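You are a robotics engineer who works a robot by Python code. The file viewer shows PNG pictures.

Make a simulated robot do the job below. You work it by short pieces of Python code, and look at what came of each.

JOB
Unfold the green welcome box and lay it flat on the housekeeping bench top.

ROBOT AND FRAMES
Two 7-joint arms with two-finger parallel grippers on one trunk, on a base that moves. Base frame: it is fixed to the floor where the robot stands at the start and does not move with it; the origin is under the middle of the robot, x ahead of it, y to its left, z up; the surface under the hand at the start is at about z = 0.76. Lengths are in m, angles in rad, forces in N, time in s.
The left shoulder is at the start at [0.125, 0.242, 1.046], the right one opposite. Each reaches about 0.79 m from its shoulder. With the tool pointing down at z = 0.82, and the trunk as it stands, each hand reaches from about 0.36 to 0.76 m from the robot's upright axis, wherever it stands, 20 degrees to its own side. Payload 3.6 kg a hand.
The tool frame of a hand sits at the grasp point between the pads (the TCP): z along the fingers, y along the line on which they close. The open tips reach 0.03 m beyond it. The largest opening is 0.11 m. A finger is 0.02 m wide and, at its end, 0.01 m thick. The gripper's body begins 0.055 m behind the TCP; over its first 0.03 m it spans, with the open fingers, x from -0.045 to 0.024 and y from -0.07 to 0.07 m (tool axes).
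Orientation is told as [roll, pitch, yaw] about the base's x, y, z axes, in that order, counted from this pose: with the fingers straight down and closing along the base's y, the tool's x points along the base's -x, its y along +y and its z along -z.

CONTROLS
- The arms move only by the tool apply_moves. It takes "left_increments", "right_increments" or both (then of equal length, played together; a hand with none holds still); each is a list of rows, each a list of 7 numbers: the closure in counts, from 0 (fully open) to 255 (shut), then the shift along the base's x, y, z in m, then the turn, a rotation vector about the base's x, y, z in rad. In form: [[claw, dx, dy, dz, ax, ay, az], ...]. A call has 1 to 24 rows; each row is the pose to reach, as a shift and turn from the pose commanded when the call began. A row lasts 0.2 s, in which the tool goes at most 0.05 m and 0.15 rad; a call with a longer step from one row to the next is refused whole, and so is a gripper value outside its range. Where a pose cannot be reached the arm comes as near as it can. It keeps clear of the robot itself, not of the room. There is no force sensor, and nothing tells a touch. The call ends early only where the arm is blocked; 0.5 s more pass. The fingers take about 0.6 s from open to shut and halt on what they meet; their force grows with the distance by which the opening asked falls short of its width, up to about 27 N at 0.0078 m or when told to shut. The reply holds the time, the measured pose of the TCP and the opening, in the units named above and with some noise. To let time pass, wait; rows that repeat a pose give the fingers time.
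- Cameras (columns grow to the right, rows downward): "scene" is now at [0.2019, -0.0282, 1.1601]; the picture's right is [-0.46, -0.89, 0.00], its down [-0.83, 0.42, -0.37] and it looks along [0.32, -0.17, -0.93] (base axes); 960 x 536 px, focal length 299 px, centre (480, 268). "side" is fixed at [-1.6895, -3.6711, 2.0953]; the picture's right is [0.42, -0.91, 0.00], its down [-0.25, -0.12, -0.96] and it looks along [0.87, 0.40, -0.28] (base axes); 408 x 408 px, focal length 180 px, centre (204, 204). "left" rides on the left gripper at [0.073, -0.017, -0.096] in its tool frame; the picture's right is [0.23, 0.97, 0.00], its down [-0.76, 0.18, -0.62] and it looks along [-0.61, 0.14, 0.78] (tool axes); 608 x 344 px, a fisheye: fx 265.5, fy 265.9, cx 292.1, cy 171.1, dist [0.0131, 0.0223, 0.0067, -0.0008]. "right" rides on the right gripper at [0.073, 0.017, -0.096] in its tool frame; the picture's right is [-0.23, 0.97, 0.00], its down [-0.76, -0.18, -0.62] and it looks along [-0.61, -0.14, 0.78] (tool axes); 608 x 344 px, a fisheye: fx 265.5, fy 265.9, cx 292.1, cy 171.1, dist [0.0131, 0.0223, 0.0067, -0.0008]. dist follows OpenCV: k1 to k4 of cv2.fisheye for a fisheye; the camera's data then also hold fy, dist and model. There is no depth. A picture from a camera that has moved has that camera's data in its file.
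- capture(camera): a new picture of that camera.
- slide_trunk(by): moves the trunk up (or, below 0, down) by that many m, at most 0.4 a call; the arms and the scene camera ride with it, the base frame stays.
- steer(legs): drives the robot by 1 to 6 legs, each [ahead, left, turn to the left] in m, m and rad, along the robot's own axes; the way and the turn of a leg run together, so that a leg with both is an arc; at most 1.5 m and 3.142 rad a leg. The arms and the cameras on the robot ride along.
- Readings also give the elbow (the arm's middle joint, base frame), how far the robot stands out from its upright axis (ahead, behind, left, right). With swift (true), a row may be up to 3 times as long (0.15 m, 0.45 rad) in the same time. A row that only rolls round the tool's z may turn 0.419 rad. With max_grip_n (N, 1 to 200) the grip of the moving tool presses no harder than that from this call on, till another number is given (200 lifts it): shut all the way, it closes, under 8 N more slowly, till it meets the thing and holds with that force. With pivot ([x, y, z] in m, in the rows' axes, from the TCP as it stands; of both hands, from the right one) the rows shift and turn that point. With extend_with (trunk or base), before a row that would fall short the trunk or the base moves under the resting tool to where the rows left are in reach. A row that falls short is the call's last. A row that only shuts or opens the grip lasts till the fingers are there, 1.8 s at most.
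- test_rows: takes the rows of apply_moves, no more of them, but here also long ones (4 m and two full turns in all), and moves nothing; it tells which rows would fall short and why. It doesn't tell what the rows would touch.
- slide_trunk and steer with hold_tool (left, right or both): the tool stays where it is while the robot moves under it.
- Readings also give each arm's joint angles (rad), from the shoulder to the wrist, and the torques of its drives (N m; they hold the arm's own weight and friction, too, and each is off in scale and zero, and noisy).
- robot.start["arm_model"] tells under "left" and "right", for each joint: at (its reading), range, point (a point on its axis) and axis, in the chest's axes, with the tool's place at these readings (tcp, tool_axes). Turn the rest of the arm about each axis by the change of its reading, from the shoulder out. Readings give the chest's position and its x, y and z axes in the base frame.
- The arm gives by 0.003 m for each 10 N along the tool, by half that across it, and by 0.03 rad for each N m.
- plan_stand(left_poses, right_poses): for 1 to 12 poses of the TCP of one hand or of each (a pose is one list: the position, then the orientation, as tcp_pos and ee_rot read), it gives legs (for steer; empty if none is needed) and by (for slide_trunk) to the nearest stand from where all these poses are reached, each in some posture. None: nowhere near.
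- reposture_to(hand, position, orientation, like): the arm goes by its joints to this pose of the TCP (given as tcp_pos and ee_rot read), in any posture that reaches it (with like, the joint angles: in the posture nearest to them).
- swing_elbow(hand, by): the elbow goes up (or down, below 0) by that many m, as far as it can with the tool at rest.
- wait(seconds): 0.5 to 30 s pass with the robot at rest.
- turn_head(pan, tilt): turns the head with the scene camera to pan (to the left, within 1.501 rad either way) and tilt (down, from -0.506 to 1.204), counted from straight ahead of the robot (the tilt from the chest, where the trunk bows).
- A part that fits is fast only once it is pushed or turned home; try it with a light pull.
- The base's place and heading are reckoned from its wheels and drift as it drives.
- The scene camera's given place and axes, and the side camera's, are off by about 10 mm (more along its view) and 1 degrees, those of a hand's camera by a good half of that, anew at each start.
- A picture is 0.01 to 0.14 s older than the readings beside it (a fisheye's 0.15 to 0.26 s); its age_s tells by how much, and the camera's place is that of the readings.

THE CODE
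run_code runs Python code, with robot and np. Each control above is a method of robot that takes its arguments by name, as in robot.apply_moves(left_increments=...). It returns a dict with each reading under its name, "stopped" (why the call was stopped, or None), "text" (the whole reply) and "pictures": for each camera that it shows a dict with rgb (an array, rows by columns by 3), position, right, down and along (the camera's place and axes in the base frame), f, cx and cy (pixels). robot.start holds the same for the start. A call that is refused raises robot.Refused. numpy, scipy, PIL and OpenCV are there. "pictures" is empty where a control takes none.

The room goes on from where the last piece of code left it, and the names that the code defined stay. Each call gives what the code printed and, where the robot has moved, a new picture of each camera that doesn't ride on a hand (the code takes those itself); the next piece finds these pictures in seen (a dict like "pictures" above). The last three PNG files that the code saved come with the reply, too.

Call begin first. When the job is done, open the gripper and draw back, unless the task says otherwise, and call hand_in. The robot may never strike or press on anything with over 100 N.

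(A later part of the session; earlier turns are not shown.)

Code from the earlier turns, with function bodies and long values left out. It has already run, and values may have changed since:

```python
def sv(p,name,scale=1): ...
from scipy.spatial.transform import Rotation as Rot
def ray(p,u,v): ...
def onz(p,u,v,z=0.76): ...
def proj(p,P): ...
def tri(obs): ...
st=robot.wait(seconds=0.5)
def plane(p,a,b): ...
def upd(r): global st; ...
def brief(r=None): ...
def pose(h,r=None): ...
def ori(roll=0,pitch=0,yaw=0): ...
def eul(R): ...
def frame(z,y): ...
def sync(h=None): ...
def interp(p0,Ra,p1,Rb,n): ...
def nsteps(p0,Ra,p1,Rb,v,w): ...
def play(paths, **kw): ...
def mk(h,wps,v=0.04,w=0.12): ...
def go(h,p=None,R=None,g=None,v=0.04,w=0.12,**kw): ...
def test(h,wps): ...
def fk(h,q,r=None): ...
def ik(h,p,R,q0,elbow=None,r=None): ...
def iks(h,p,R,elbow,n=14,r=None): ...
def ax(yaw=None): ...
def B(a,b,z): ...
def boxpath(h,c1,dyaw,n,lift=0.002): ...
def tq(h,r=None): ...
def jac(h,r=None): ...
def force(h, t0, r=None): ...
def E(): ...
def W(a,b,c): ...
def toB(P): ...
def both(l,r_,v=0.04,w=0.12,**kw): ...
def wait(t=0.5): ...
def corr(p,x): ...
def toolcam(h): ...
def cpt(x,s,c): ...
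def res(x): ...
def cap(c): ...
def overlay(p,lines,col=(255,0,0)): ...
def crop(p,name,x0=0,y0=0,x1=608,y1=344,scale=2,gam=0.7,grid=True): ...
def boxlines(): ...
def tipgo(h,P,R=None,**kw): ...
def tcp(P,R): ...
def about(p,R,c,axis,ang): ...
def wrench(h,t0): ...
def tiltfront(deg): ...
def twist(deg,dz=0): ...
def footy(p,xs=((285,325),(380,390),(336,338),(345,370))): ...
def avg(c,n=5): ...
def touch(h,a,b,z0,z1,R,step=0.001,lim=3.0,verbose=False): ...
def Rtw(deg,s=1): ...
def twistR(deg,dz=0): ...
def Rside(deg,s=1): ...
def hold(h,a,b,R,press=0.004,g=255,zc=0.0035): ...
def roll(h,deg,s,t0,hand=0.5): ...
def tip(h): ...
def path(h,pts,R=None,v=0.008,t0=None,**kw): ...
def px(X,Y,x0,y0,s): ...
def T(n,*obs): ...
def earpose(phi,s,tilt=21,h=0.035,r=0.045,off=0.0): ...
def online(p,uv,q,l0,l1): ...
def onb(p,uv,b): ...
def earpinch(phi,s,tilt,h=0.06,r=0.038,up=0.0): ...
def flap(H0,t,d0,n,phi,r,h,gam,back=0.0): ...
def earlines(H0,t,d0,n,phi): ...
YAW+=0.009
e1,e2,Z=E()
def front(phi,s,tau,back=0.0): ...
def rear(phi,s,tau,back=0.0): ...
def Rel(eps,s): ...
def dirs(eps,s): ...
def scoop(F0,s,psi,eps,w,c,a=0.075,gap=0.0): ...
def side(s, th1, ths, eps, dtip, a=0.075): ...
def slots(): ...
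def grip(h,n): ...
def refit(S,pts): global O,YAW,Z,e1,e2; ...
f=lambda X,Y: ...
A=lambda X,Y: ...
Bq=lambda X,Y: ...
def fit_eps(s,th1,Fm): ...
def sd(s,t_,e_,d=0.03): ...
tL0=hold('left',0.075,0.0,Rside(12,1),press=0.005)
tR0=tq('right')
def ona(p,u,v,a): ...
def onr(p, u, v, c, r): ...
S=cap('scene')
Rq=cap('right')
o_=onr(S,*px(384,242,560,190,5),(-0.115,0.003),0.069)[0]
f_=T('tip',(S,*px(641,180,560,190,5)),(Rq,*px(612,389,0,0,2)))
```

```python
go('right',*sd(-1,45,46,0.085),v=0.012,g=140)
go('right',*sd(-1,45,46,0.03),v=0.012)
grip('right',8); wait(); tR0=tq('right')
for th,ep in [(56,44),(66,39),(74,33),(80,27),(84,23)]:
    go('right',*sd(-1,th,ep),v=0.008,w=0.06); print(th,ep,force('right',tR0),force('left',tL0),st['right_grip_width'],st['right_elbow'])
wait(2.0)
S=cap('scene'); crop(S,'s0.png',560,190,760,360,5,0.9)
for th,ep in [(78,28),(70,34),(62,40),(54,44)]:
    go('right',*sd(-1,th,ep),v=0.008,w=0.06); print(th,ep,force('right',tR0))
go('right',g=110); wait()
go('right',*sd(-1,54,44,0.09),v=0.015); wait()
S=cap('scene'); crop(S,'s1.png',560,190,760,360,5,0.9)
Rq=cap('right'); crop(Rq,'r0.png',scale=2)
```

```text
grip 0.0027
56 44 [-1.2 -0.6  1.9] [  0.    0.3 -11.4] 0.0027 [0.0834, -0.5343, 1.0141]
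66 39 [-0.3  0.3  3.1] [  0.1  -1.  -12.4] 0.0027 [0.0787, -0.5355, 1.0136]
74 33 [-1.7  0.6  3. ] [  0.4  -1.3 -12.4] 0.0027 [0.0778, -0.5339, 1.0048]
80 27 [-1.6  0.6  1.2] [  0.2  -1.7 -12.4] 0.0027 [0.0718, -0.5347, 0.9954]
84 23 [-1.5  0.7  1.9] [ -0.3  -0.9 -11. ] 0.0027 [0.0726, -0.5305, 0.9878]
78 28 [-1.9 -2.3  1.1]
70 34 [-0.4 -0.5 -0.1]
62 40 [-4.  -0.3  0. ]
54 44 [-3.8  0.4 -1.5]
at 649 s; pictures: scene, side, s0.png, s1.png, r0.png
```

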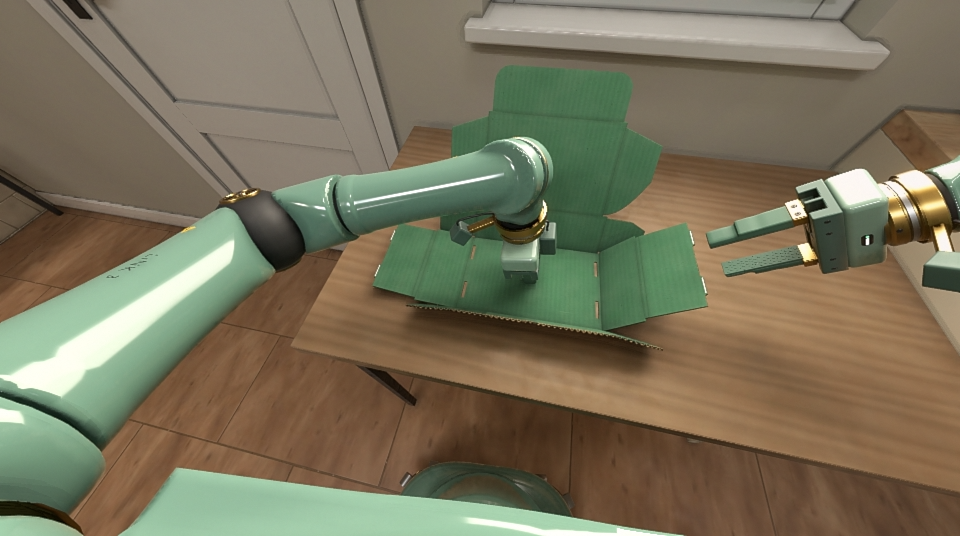

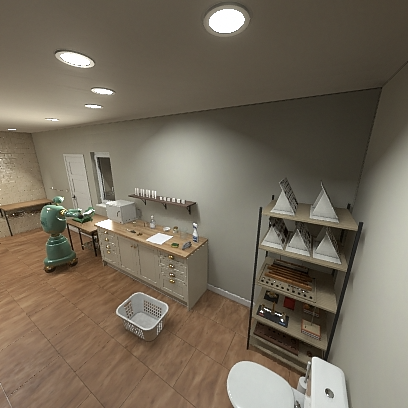

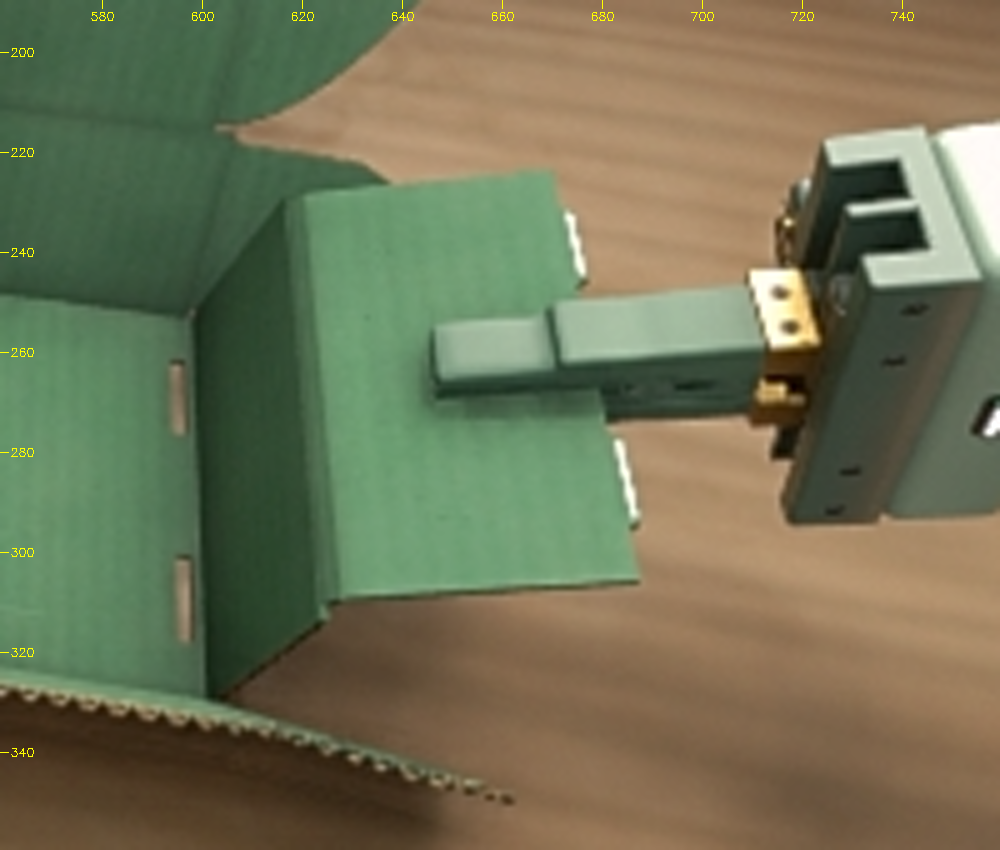

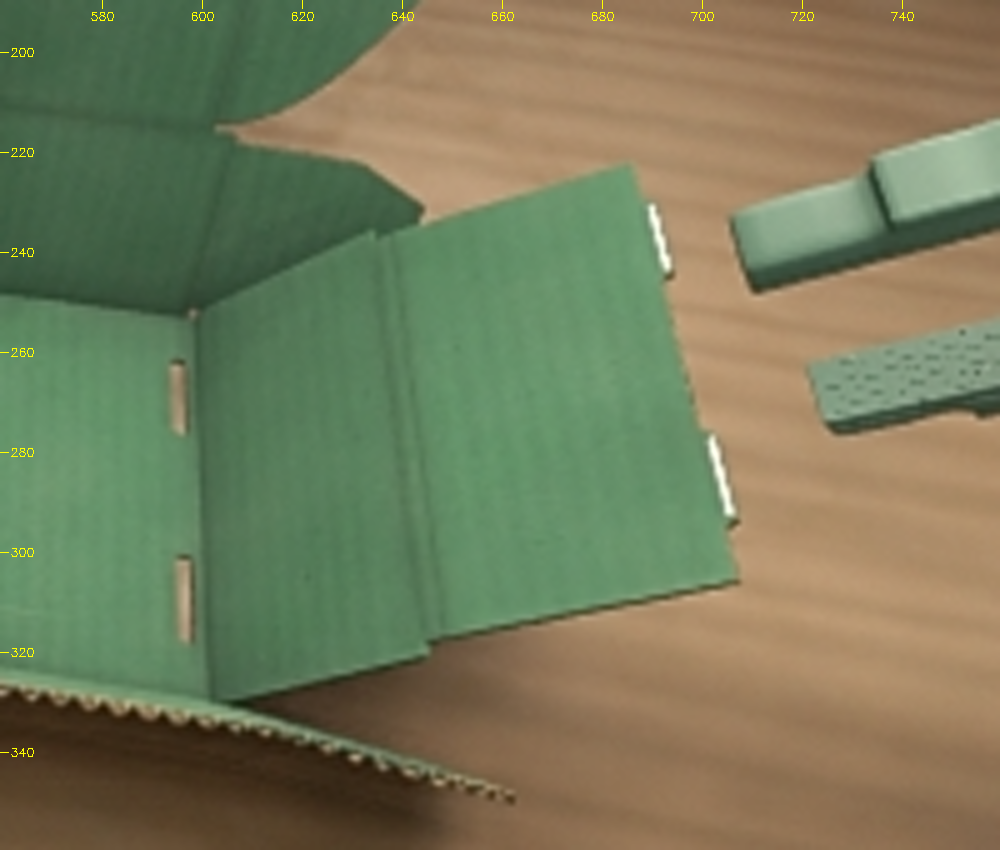

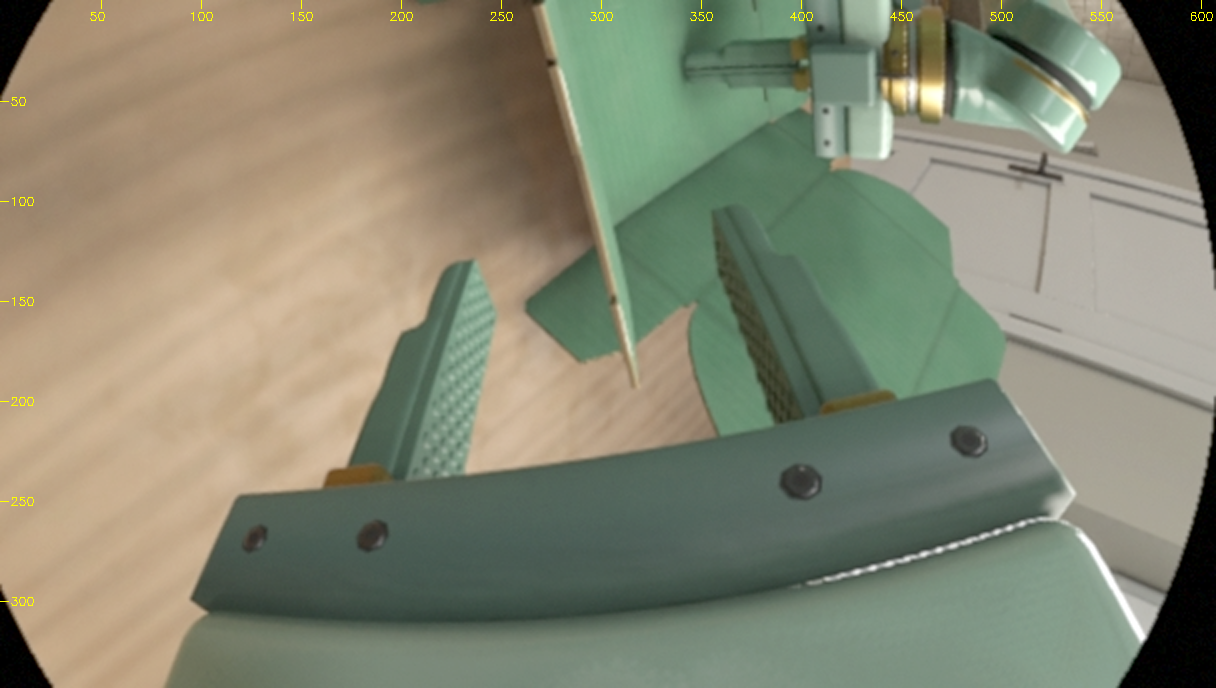

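```python
o_=onr(S,*px(373,231,560,190,5),(-0.115,0.003),0.069)[0]; print(o_, onr(S,*px(430,656,560,190,5),(-0.115,0.003),0.069)[0])
f_=T('tip',(S,*px(631,163,560,190,5)),(Rq,*px(637,387,0,0,2)))
print('outer',np.degrees(np.arctan2(o_[2]-0.003,-o_[1]-0.115)),'inner',np.degrees(np.arctan2(f_[2]-o_[2],o_[1]-f_[1])))
go('right',W(0.075,-0.245,0.19),Rel(60,-1),g=255,v=0.02,max_grip_n=200)
R=Rtw(10,-1)
tipgo('right',W(0.075,-0.185,0.14),R,v=0.02); wait(); tR0=tq('right')
path('right',[(0.075,-0.18,0.10),(0.075,-0.195,0.072),(0.075,-0.212,0.045),(0.075,-0.222,0.02)],R,v=0.012,t0=tR0)
path('right',[(0.075,-0.225,0.009)],R,v=0.006,t0=tR0)
path('right',[(0.075,-0.225,0.003)],R,v=0.004,t0=tR0)
wait(1.0)
path('right',[(0.075,-0.225,0.05)],R,v=0.012,t0=tR0)
tipgo('right',W(0.03,-0.27,0.10),Rtw(20,-1),v=0.03); wait()
S=cap('scene'); crop(S,'s1.png',560,220,740,360,6,0.9)
Rq=cap('right'); crop(Rq,'r0.png',scale=2)
```

```text
[ 0.1523 -0.1568  0.0579] [ 0.0011 -0.1585  0.0565]
tip [ 0.1448 -0.2083  0.1098] [0.0002, 0.0002]
outer 52.670563100697585 inner 45.22942382576307
right [ 0.0744 -0.2212  0.0207] [-3.3 -2.4  2.8]
right [ 0.0744 -0.2271  0.0098] [-2.1 -0.7  1. ]
right [ 0.0745 -0.2273  0.0034] [-3.1  1.  -2. ]
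right [ 0.0744 -0.2244  0.0492] [-3.5 -2.4  2.8]
at 659 s; pictures: scene, side, s1.png, r0.png
```

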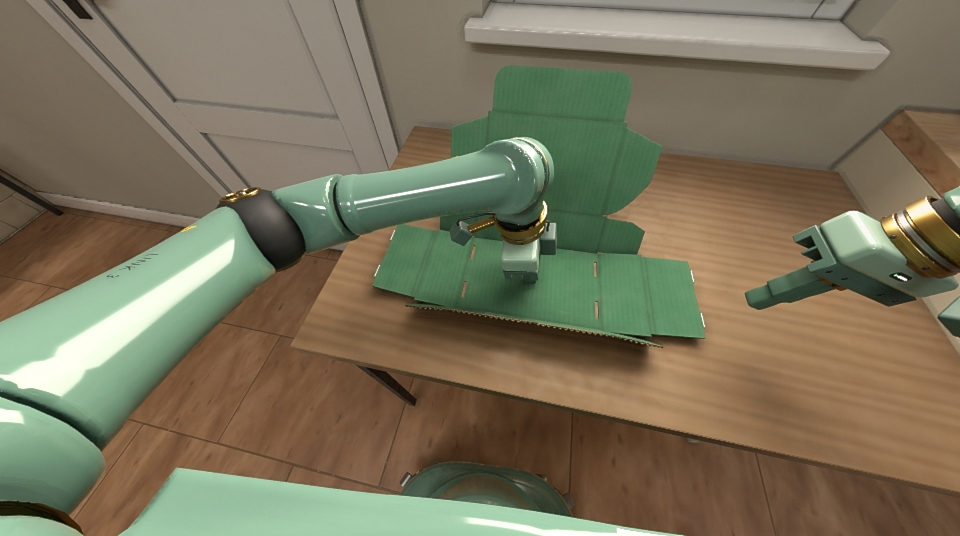

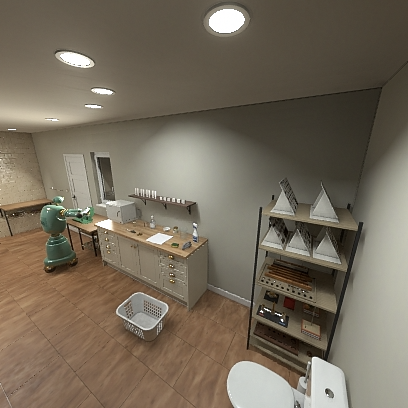

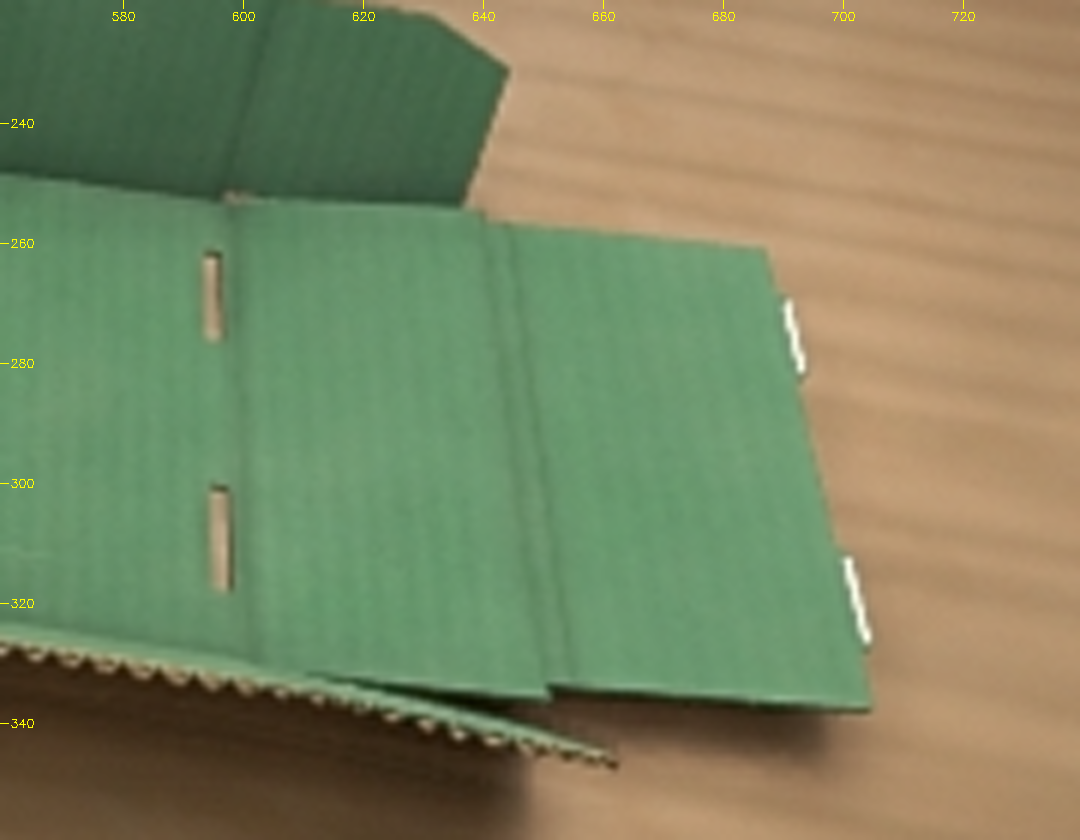

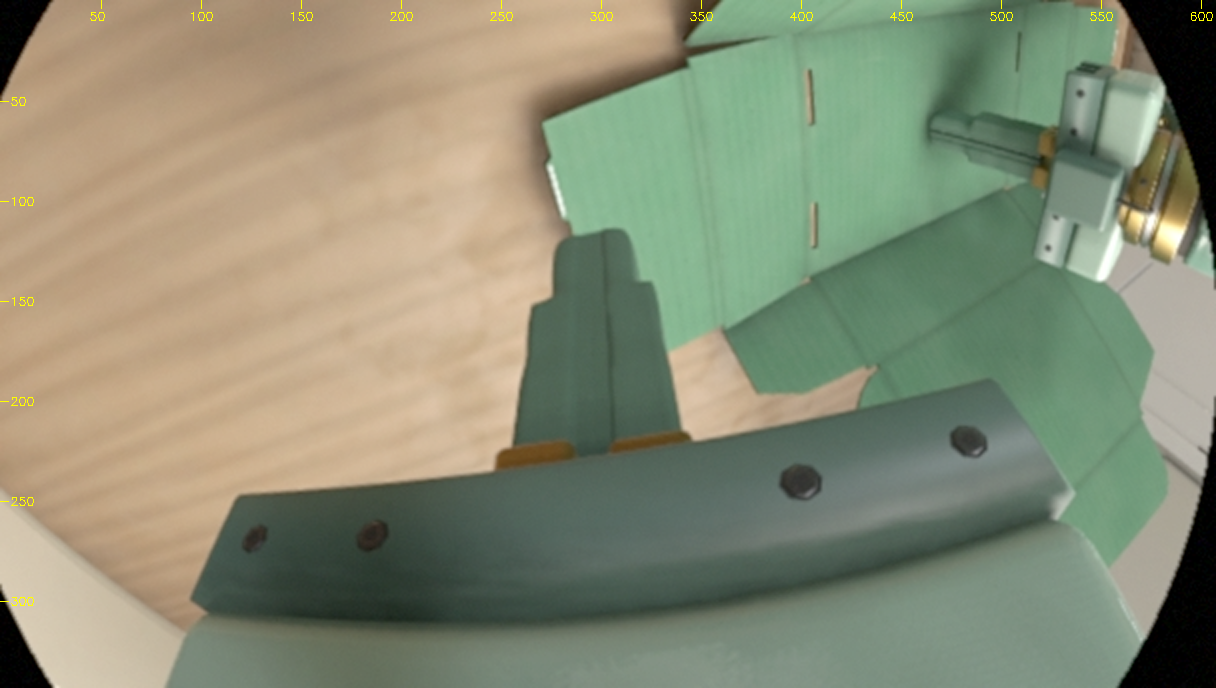

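```python
T('Rfront tip',(S,*px(871,709,560,220,6)),(Rq,*px(542,123,0,0,2)))
T('Rfront strip',(S,*px(552,698,560,220,6)),(Rq,*px(687,59,0,0,2)))
R=Rtw(0)
tipgo('right',W(0.075,-0.175,0.04),R,v=0.03); tipgo('right',W(0.075,-0.175,0.02),R,v=0.01); wait(); tR0=tq('right')
path('right',[(0.075,-0.175,0.0)],R,v=0.004,t0=tR0)
wait(15); print(force('right',tR0))
path('right',[(0.075,-0.175,0.05)],R,v=0.012,t0=tR0)
tipgo('right',W(0.03,-0.27,0.10),Rtw(20,-1),v=0.03); wait()
S=cap('scene'); crop(S,'s1.png',560,220,740,360,6,0.9)
Rq=cap('right'); crop(Rq,'r0.png',scale=2)
```

```text
Rfront tip [ 0.0079 -0.2575  0.0209] [0.0011, 0.0011]
Rfront strip [ 0.001  -0.1863  0.0123] [0.0007, 0.0007]
  dev right [0.0013 0.0003 0.003 ] 0.006
right [ 0.0763 -0.1744  0.0034] [  1.9   1.9 -10.7]
[ 0.8  0.7 -8.5]
right [ 0.0749 -0.1751  0.0511] [ 0.5  0.1 -0.1]
at 682 s; pictures: scene, side, s1.png, r0.png
```

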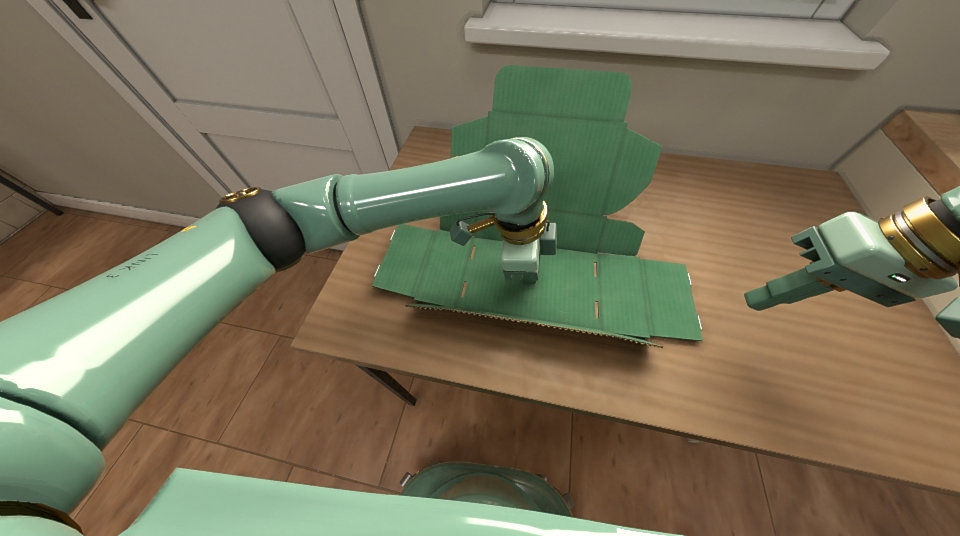

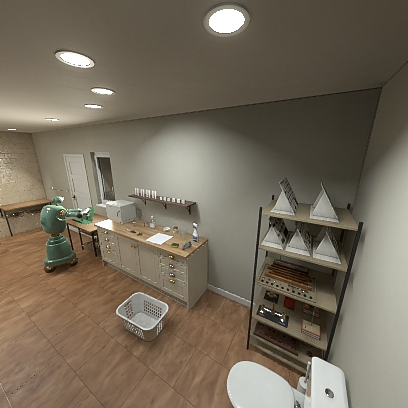

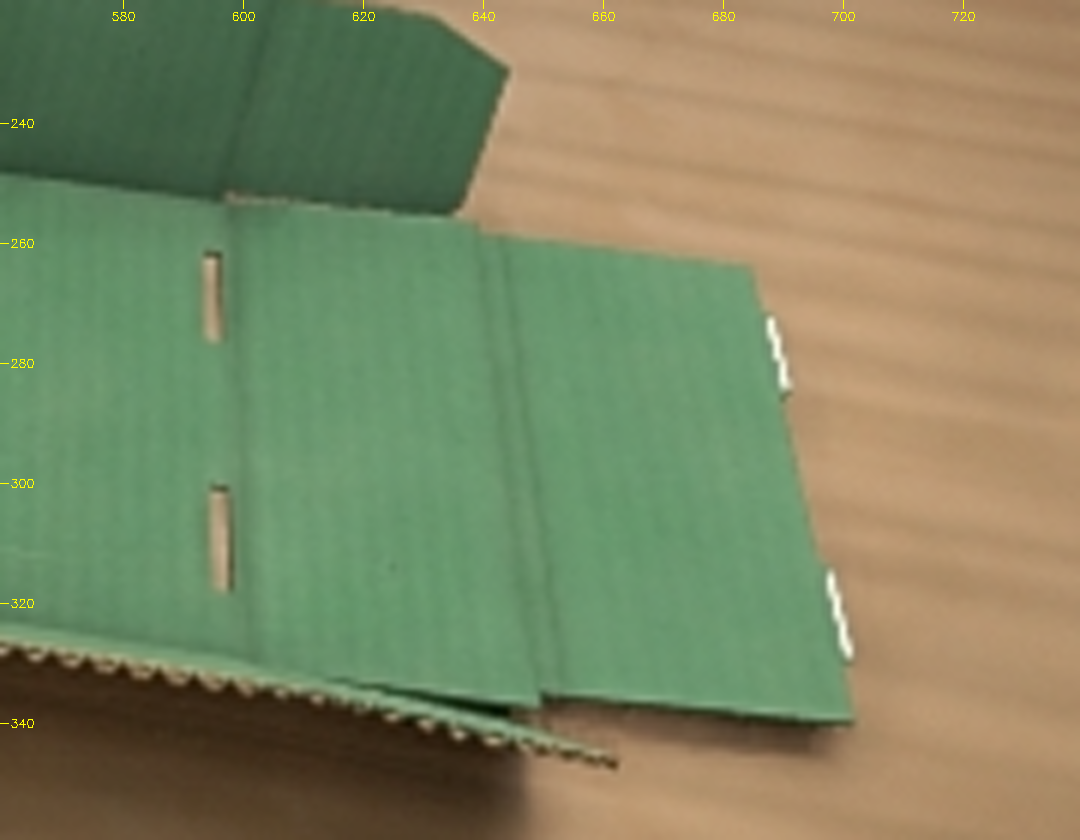

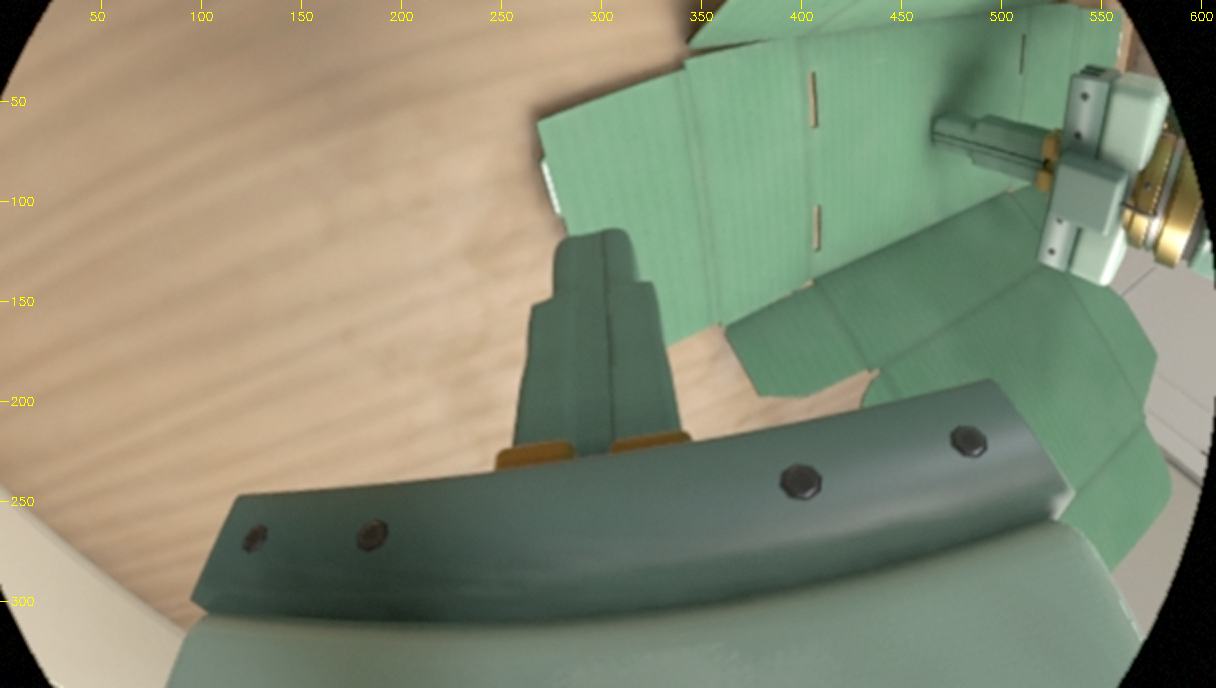

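```python
T('Rfront tip',(S,*px(854,721,560,220,6)),(Rq,*px(537,122,0,0,2)))
T('Rfront strip',(S,*px(543,707,560,220,6)),(Rq,*px(684,60,0,0,2)))
R=Rtw(0)
tipgo('right',W(0.075,-0.128,0.04),R,v=0.03); tipgo('right',W(0.075,-0.128,0.015),R,v=0.01); wait(); tR0=tq('right')
path('right',[(0.075,-0.128,-0.002)],R,v=0.004,t0=tR0)
wait(15); print(force('right',tR0))
path('right',[(0.075,-0.128,0.05)],R,v=0.012,t0=tR0)
tipgo('right',W(0.03,-0.27,0.10),Rtw(20,-1),v=0.03); wait()
S=cap('scene'); crop(S,'s1.png',560,220,740,360,6,0.9)
Rq=cap('right'); crop(Rq,'r0.png',scale=2)
```

```text
Rfront tip [ 0.0081 -0.2591  0.0117] [0.0008, 0.0008]
Rfront strip [ 0.0011 -0.1869  0.0061] [0.0007, 0.0007]
  dev right [0.0002 0.0006 0.0061] 0.009
right [ 0.0753 -0.1275  0.0045] [ -0.5   1.7 -15. ]
[ -0.5   1.6 -12.6]
right [ 0.0749 -0.1278  0.0487] [ 0.7  0.9 -0.7]
  dev right [ 0.0014 -0.0006 -0.0027] 0.004
at 705 s; pictures: scene, side, s1.png, r0.png
```

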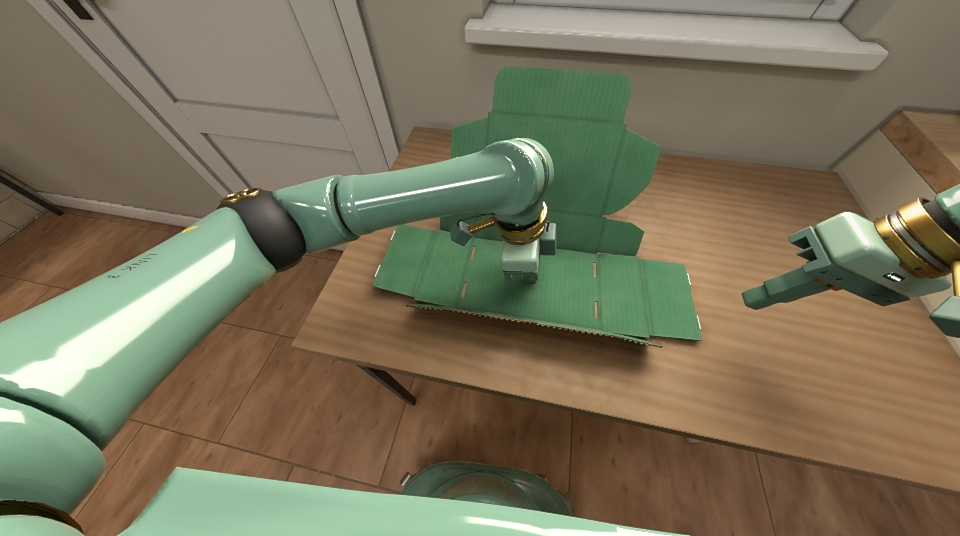

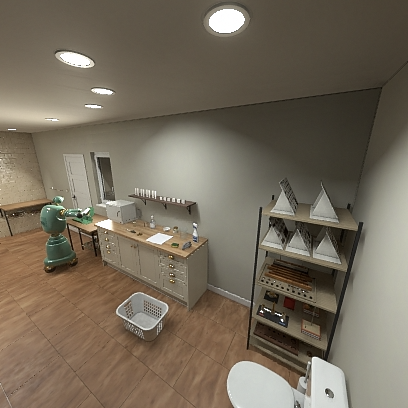

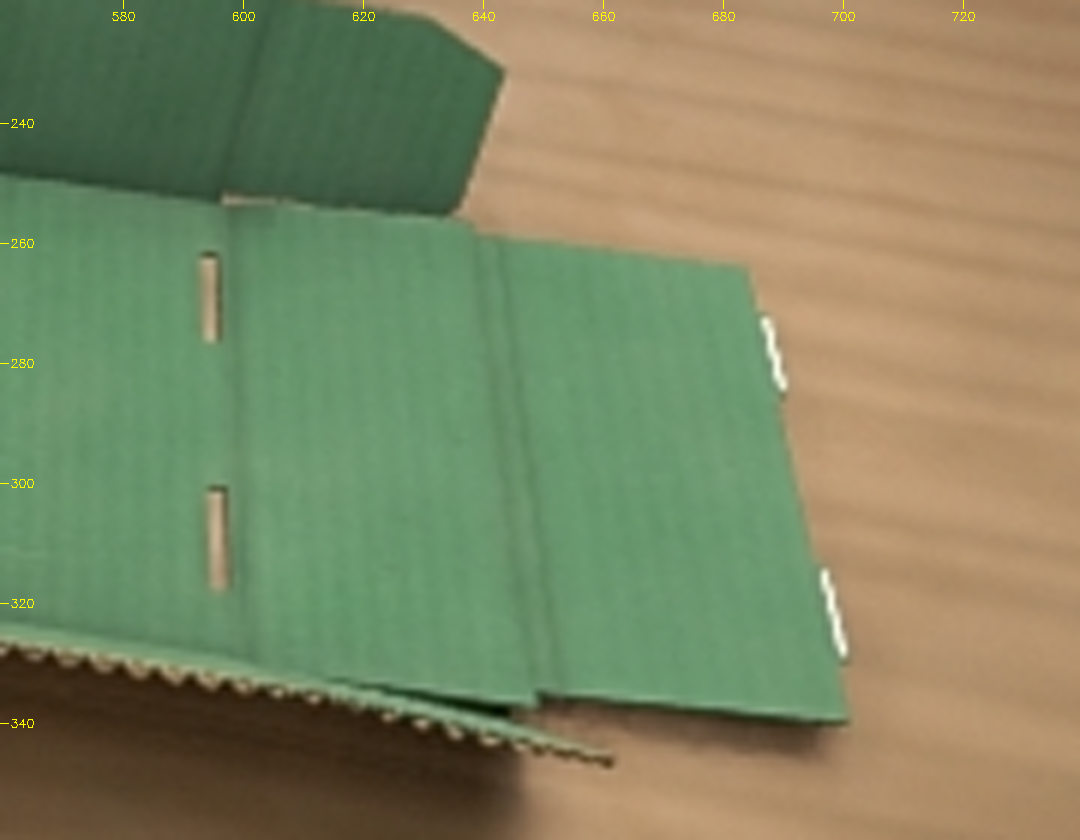

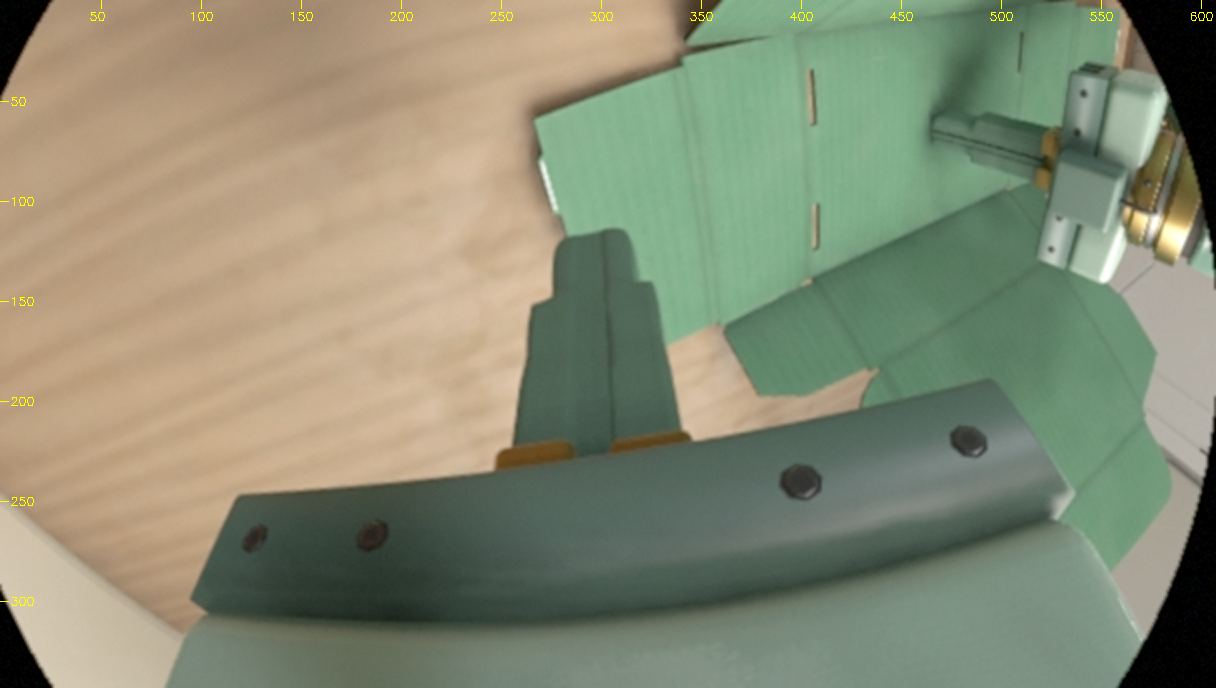

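```python
def Rp(deg): return Rot.from_rotvec(-e2*np.radians(deg))*ori(0,0,YAW)
tipgo('left',W(0.075,0.0,0.03),v=0.01)
tL0=hold('left',0.08,0.075,Rside(12,1),press=0.004)
R=Rp(15)
print(R.as_matrix()[:,2])
test('right',[(tcp(W(*p),R),R) for p in [(0.10,-0.07,0.11),(0.155,-0.06,0.06),(0.205,-0.06,0.003)]])
tipgo('right',W(0.08,-0.16,0.11),Rp(5),v=0.03)
tipgo('right',W(0.11,-0.06,0.08),R,v=0.03)
tipgo('right',W(0.15,-0.06,0.06),R,v=0.02); wait(); tR0=tq('right')
brief()
Rq=cap('right'); crop(Rq,'r0.png',scale=2)
```

```text
dev left [-0.0016  0.0012  0.0037] 0.005
hold left [0.0783 0.0761 0.0056] [-0.9  0.1 -8.7]
[ 0.2579 -0.0213 -0.9659]
every row is in reach
t 715.5 stopped None
  left [0.3656, 0.0338, 0.7946] [0.004, -0.211, -1.652] w 0.0 q [1.365, 0.414, -1.306, 1.784, 1.817, -1.836, 0.215]
  right [0.4167, -0.1127, 0.8468] [-0.001, -0.263, -0.084] w 0.0 q [1.442, 0.513, -1.244, 1.878, 1.763, -2.142, 2.051]
at 716 s; pictures: scene, side, r0.png
```

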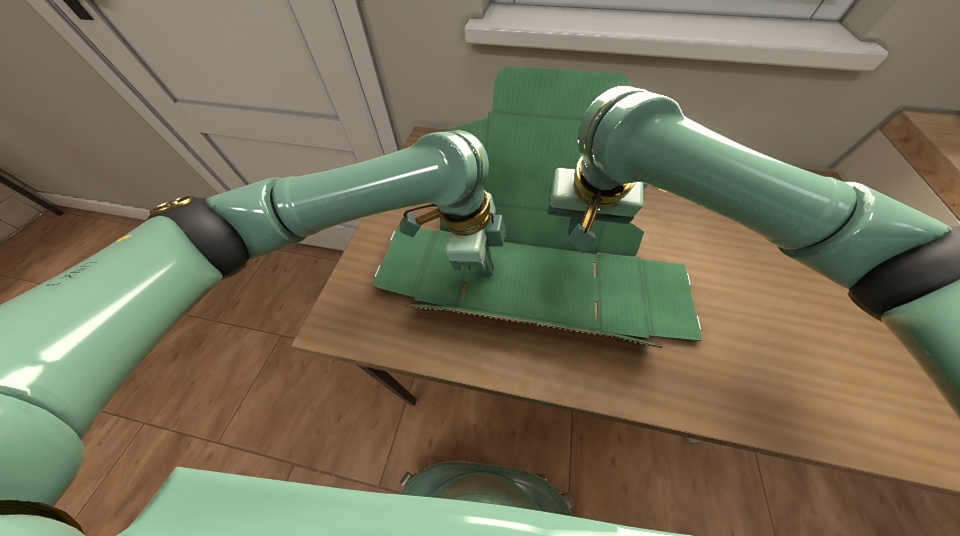

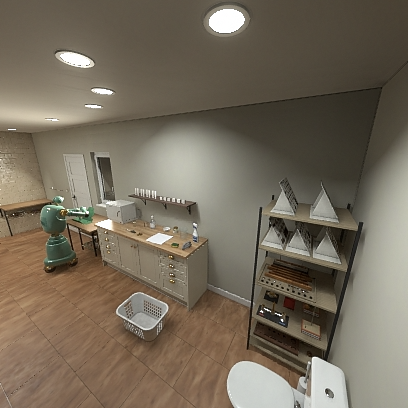

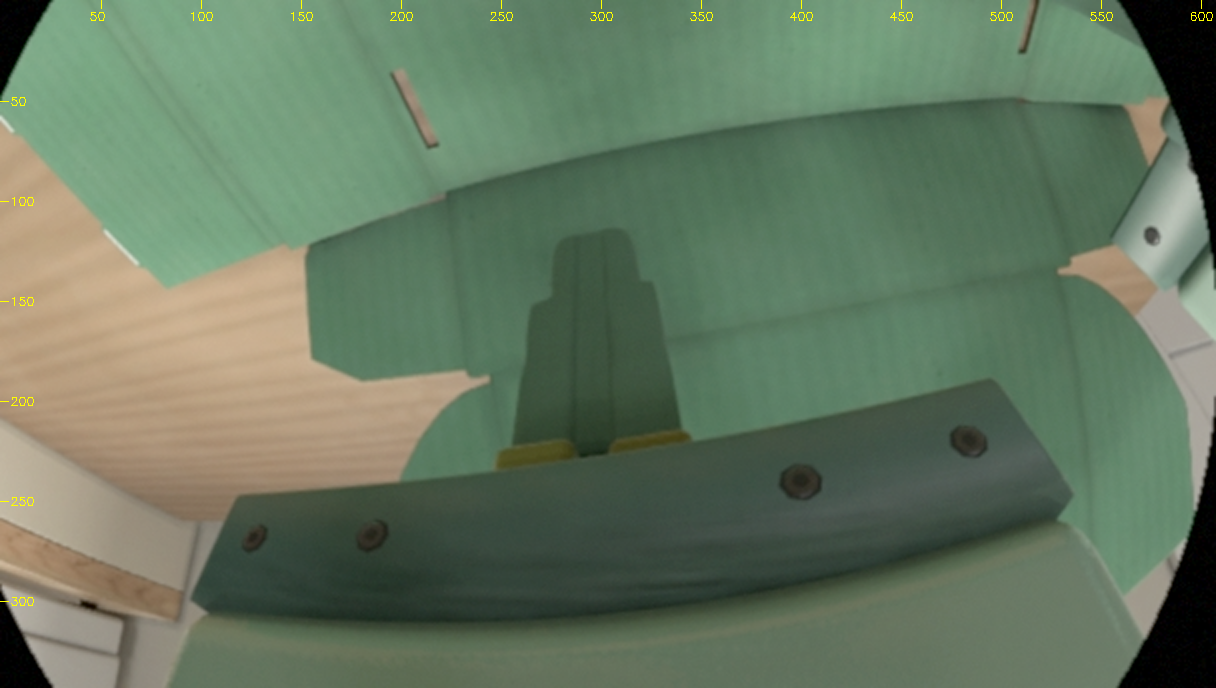

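```python
path('right',[(0.168,-0.06,0.057),(0.181,-0.06,0.046),(0.19,-0.06,0.034)],R,v=0.005,t0=tR0)
wait(); S=cap('scene'); crop(S,'s0.png',330,60,760,380,2,0.9)
path('right',[(0.197,-0.06,0.02),(0.199,-0.06,0.01)],R,v=0.004,t0=tR0)
wait(); print(force('left',tL0))
Rq=cap('right'); crop(Rq,'r0.png',scale=2)
```

```text
right [ 0.1881 -0.0593  0.0345] [ 1.8  1.5 -0.1]
right [ 0.1984 -0.0613  0.0111] [-0.8  1.4  0.2]
[-0.7  0.7 -7.4]
at 721 s; pictures: scene, side, s0.png, r0.png
```

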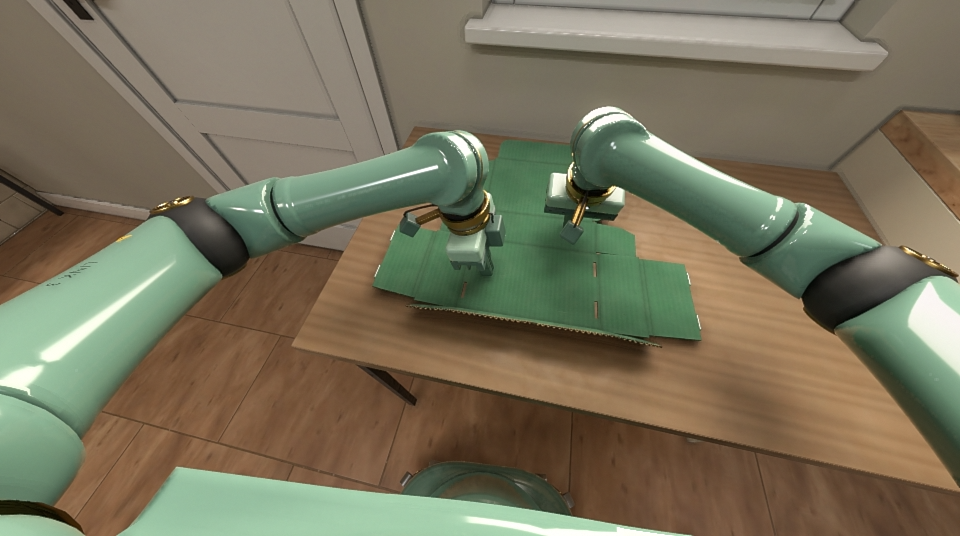

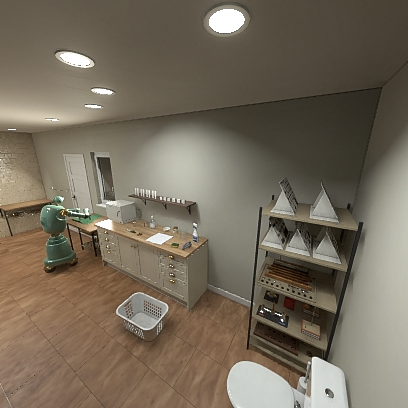

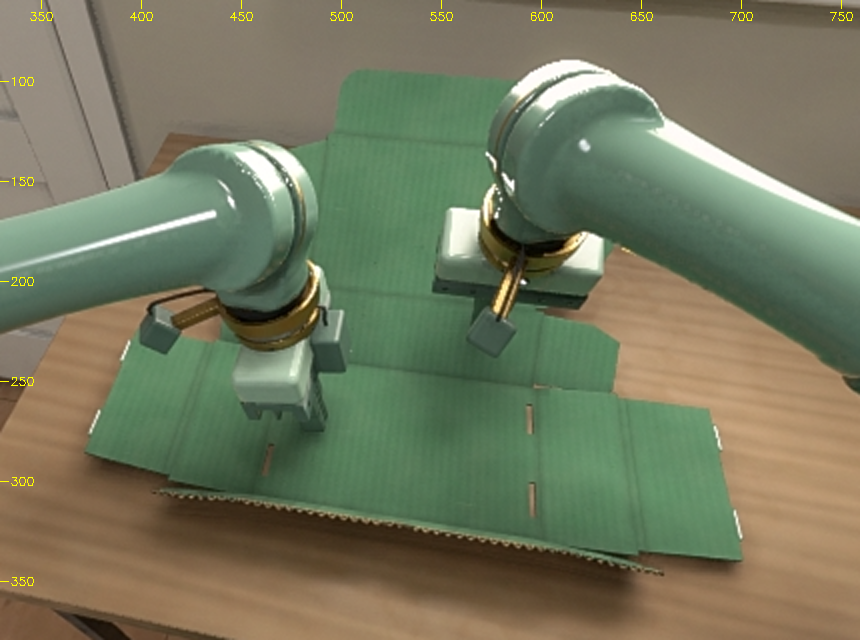

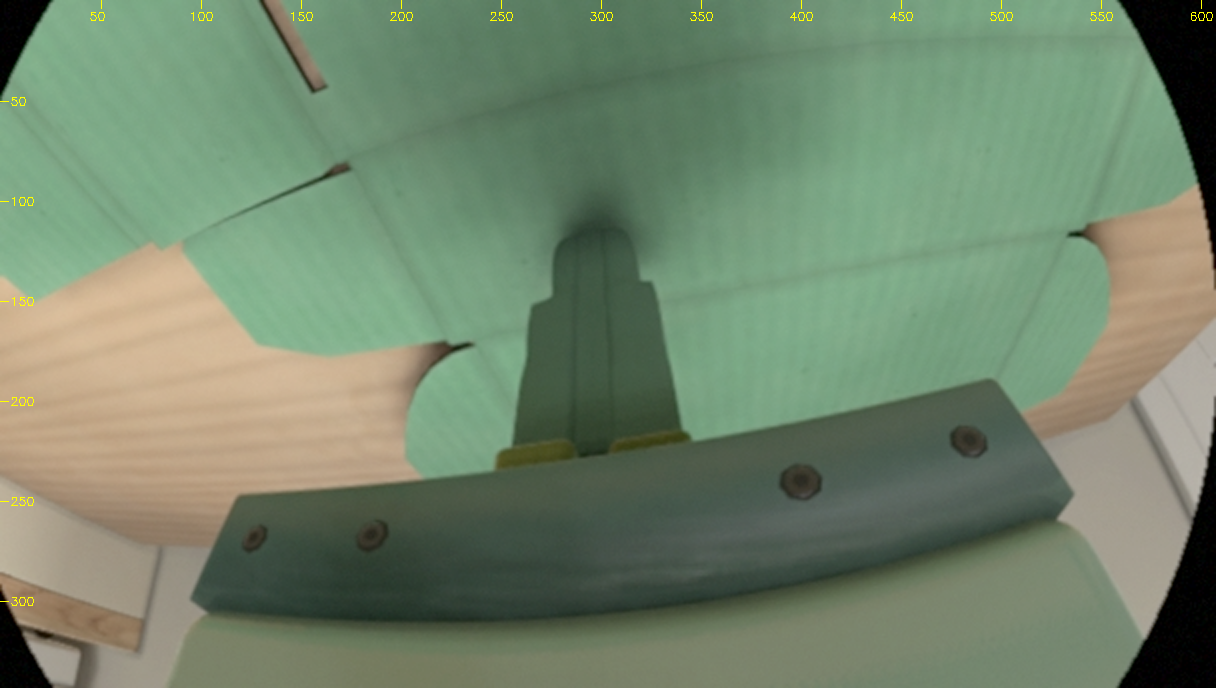

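```python
path('right',[(0.202,-0.06,0.002)],R,v=0.003,t0=tR0); wait(1.0)
path('right',[(0.20,-0.06,0.04)],R,v=0.012)
tipgo('right',W(0.12,-0.12,0.10),Rp(0),v=0.03); wait()
S=cap('scene'); crop(S,'s0.png',350,110,730,370,3,0.9)
for pt in [0,-10,-20]:
    R=Rp(pt); print(pt)
    test('right',[(tcp(W(*p),R),R) for p in [(0.01,-0.06,0.07),(-0.03,-0.06,0.05),(-0.052,-0.06,0.003)]])
brief()
```

```text
dev right [-0.0014  0.0005  0.0039] 0.003
right [ 0.2004 -0.0597  0.0063] [  7.    3.2 -11.1]
right [ 0.1983 -0.0587  0.0406] 
0
every row is in reach
-10
every row is in reach
-20
every row is in reach
t 725.9 stopped None
  left [0.3656, 0.0339, 0.7946] [0.004, -0.211, -1.652] w 0.0 q [1.368, 0.414, -1.306, 1.785, 1.819, -1.838, 0.216]
  right [0.3909, -0.1714, 0.8895] [0.0, -0.002, -0.079] w 0.0 q [1.588, 0.675, -1.25, 1.868, 2.229, -2.232, 2.021]
at 726 s; pictures: scene, side, s0.png
```

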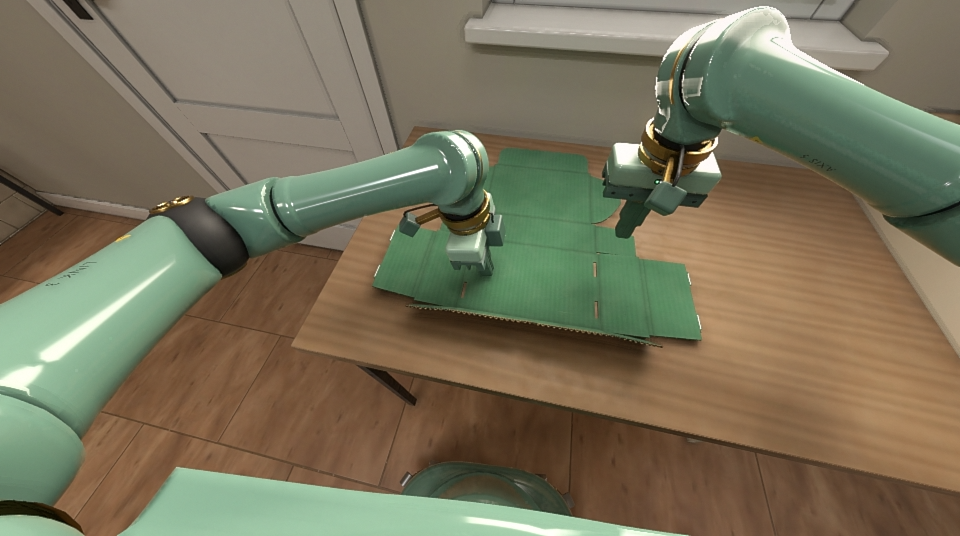

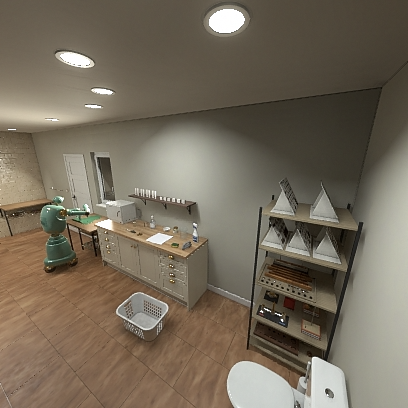

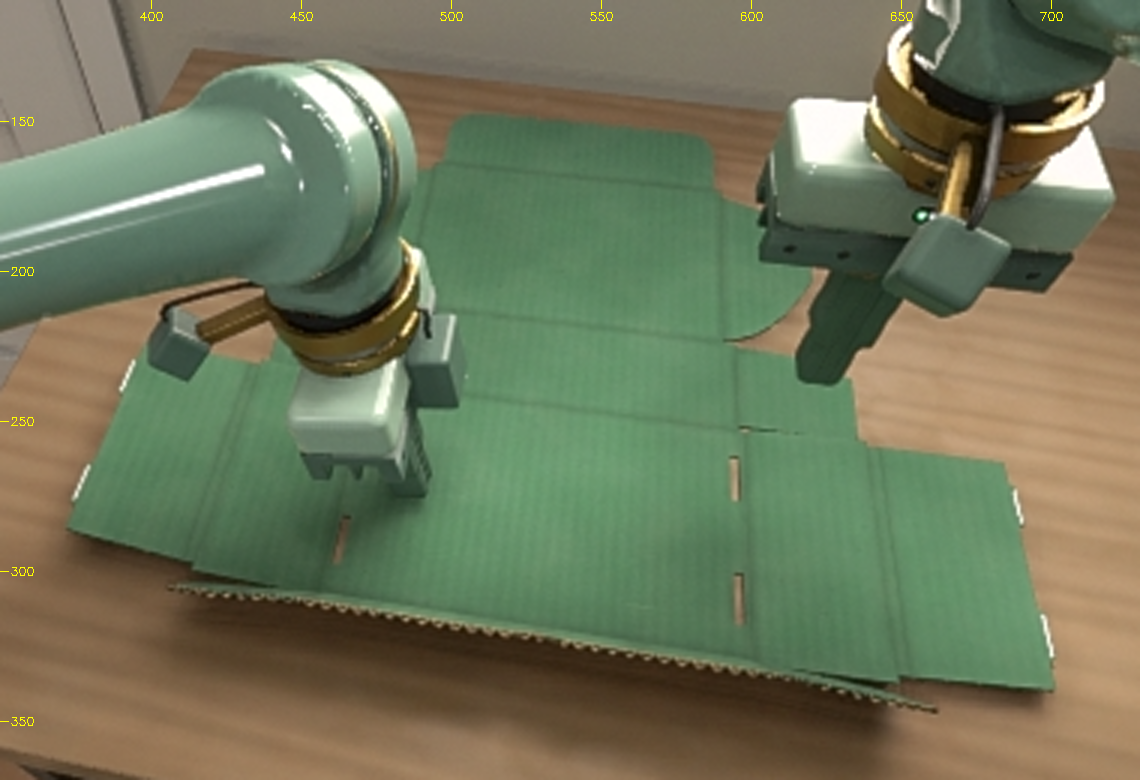

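```python
tipgo('right',W(0.03,-0.15,0.11),Rp(0),v=0.03)
tipgo('left',W(0.08,0.075,0.03),v=0.01)
tL0=hold('left',0.16,0.015,Rside(15,1),press=0.005)
R=Rp(-5)
tipgo('right',W(0.01,-0.07,0.085),R,v=0.02)
tipgo('right',W(0.008,-0.02,0.05),R,v=0.015); wait(); tR0=tq('right')
brief()
Rq=cap('right'); crop(Rq,'r0.png',scale=2)
```

```text
dev left [-0.0031  0.0028 -0.0006] 0.004
  dev left [-0.0025  0.002  -0.0003] 0.002
  dev left [-0.0013  0.0002  0.0043] 0.005
hold left [0.1587 0.0152 0.0058] [ -0.   -0.1 -10. ]
  dev right [-0.0011  0.0024 -0.0019] 0.008
t 735.8 stopped None
  left [0.441, -0.0321, 0.7943] [-0.001, -0.266, -1.654] w 0.0 q [1.412, 0.136, -1.248, 1.29, 1.794, -1.77, -0.047]
  right [0.2886, -0.0606, 0.8381] [-0.004, 0.081, -0.081] w 0.0 q [1.536, 0.435, -1.417, 2.037, 2.149, -2.114, 2.382]
at 736 s; pictures: scene, side, r0.png
```

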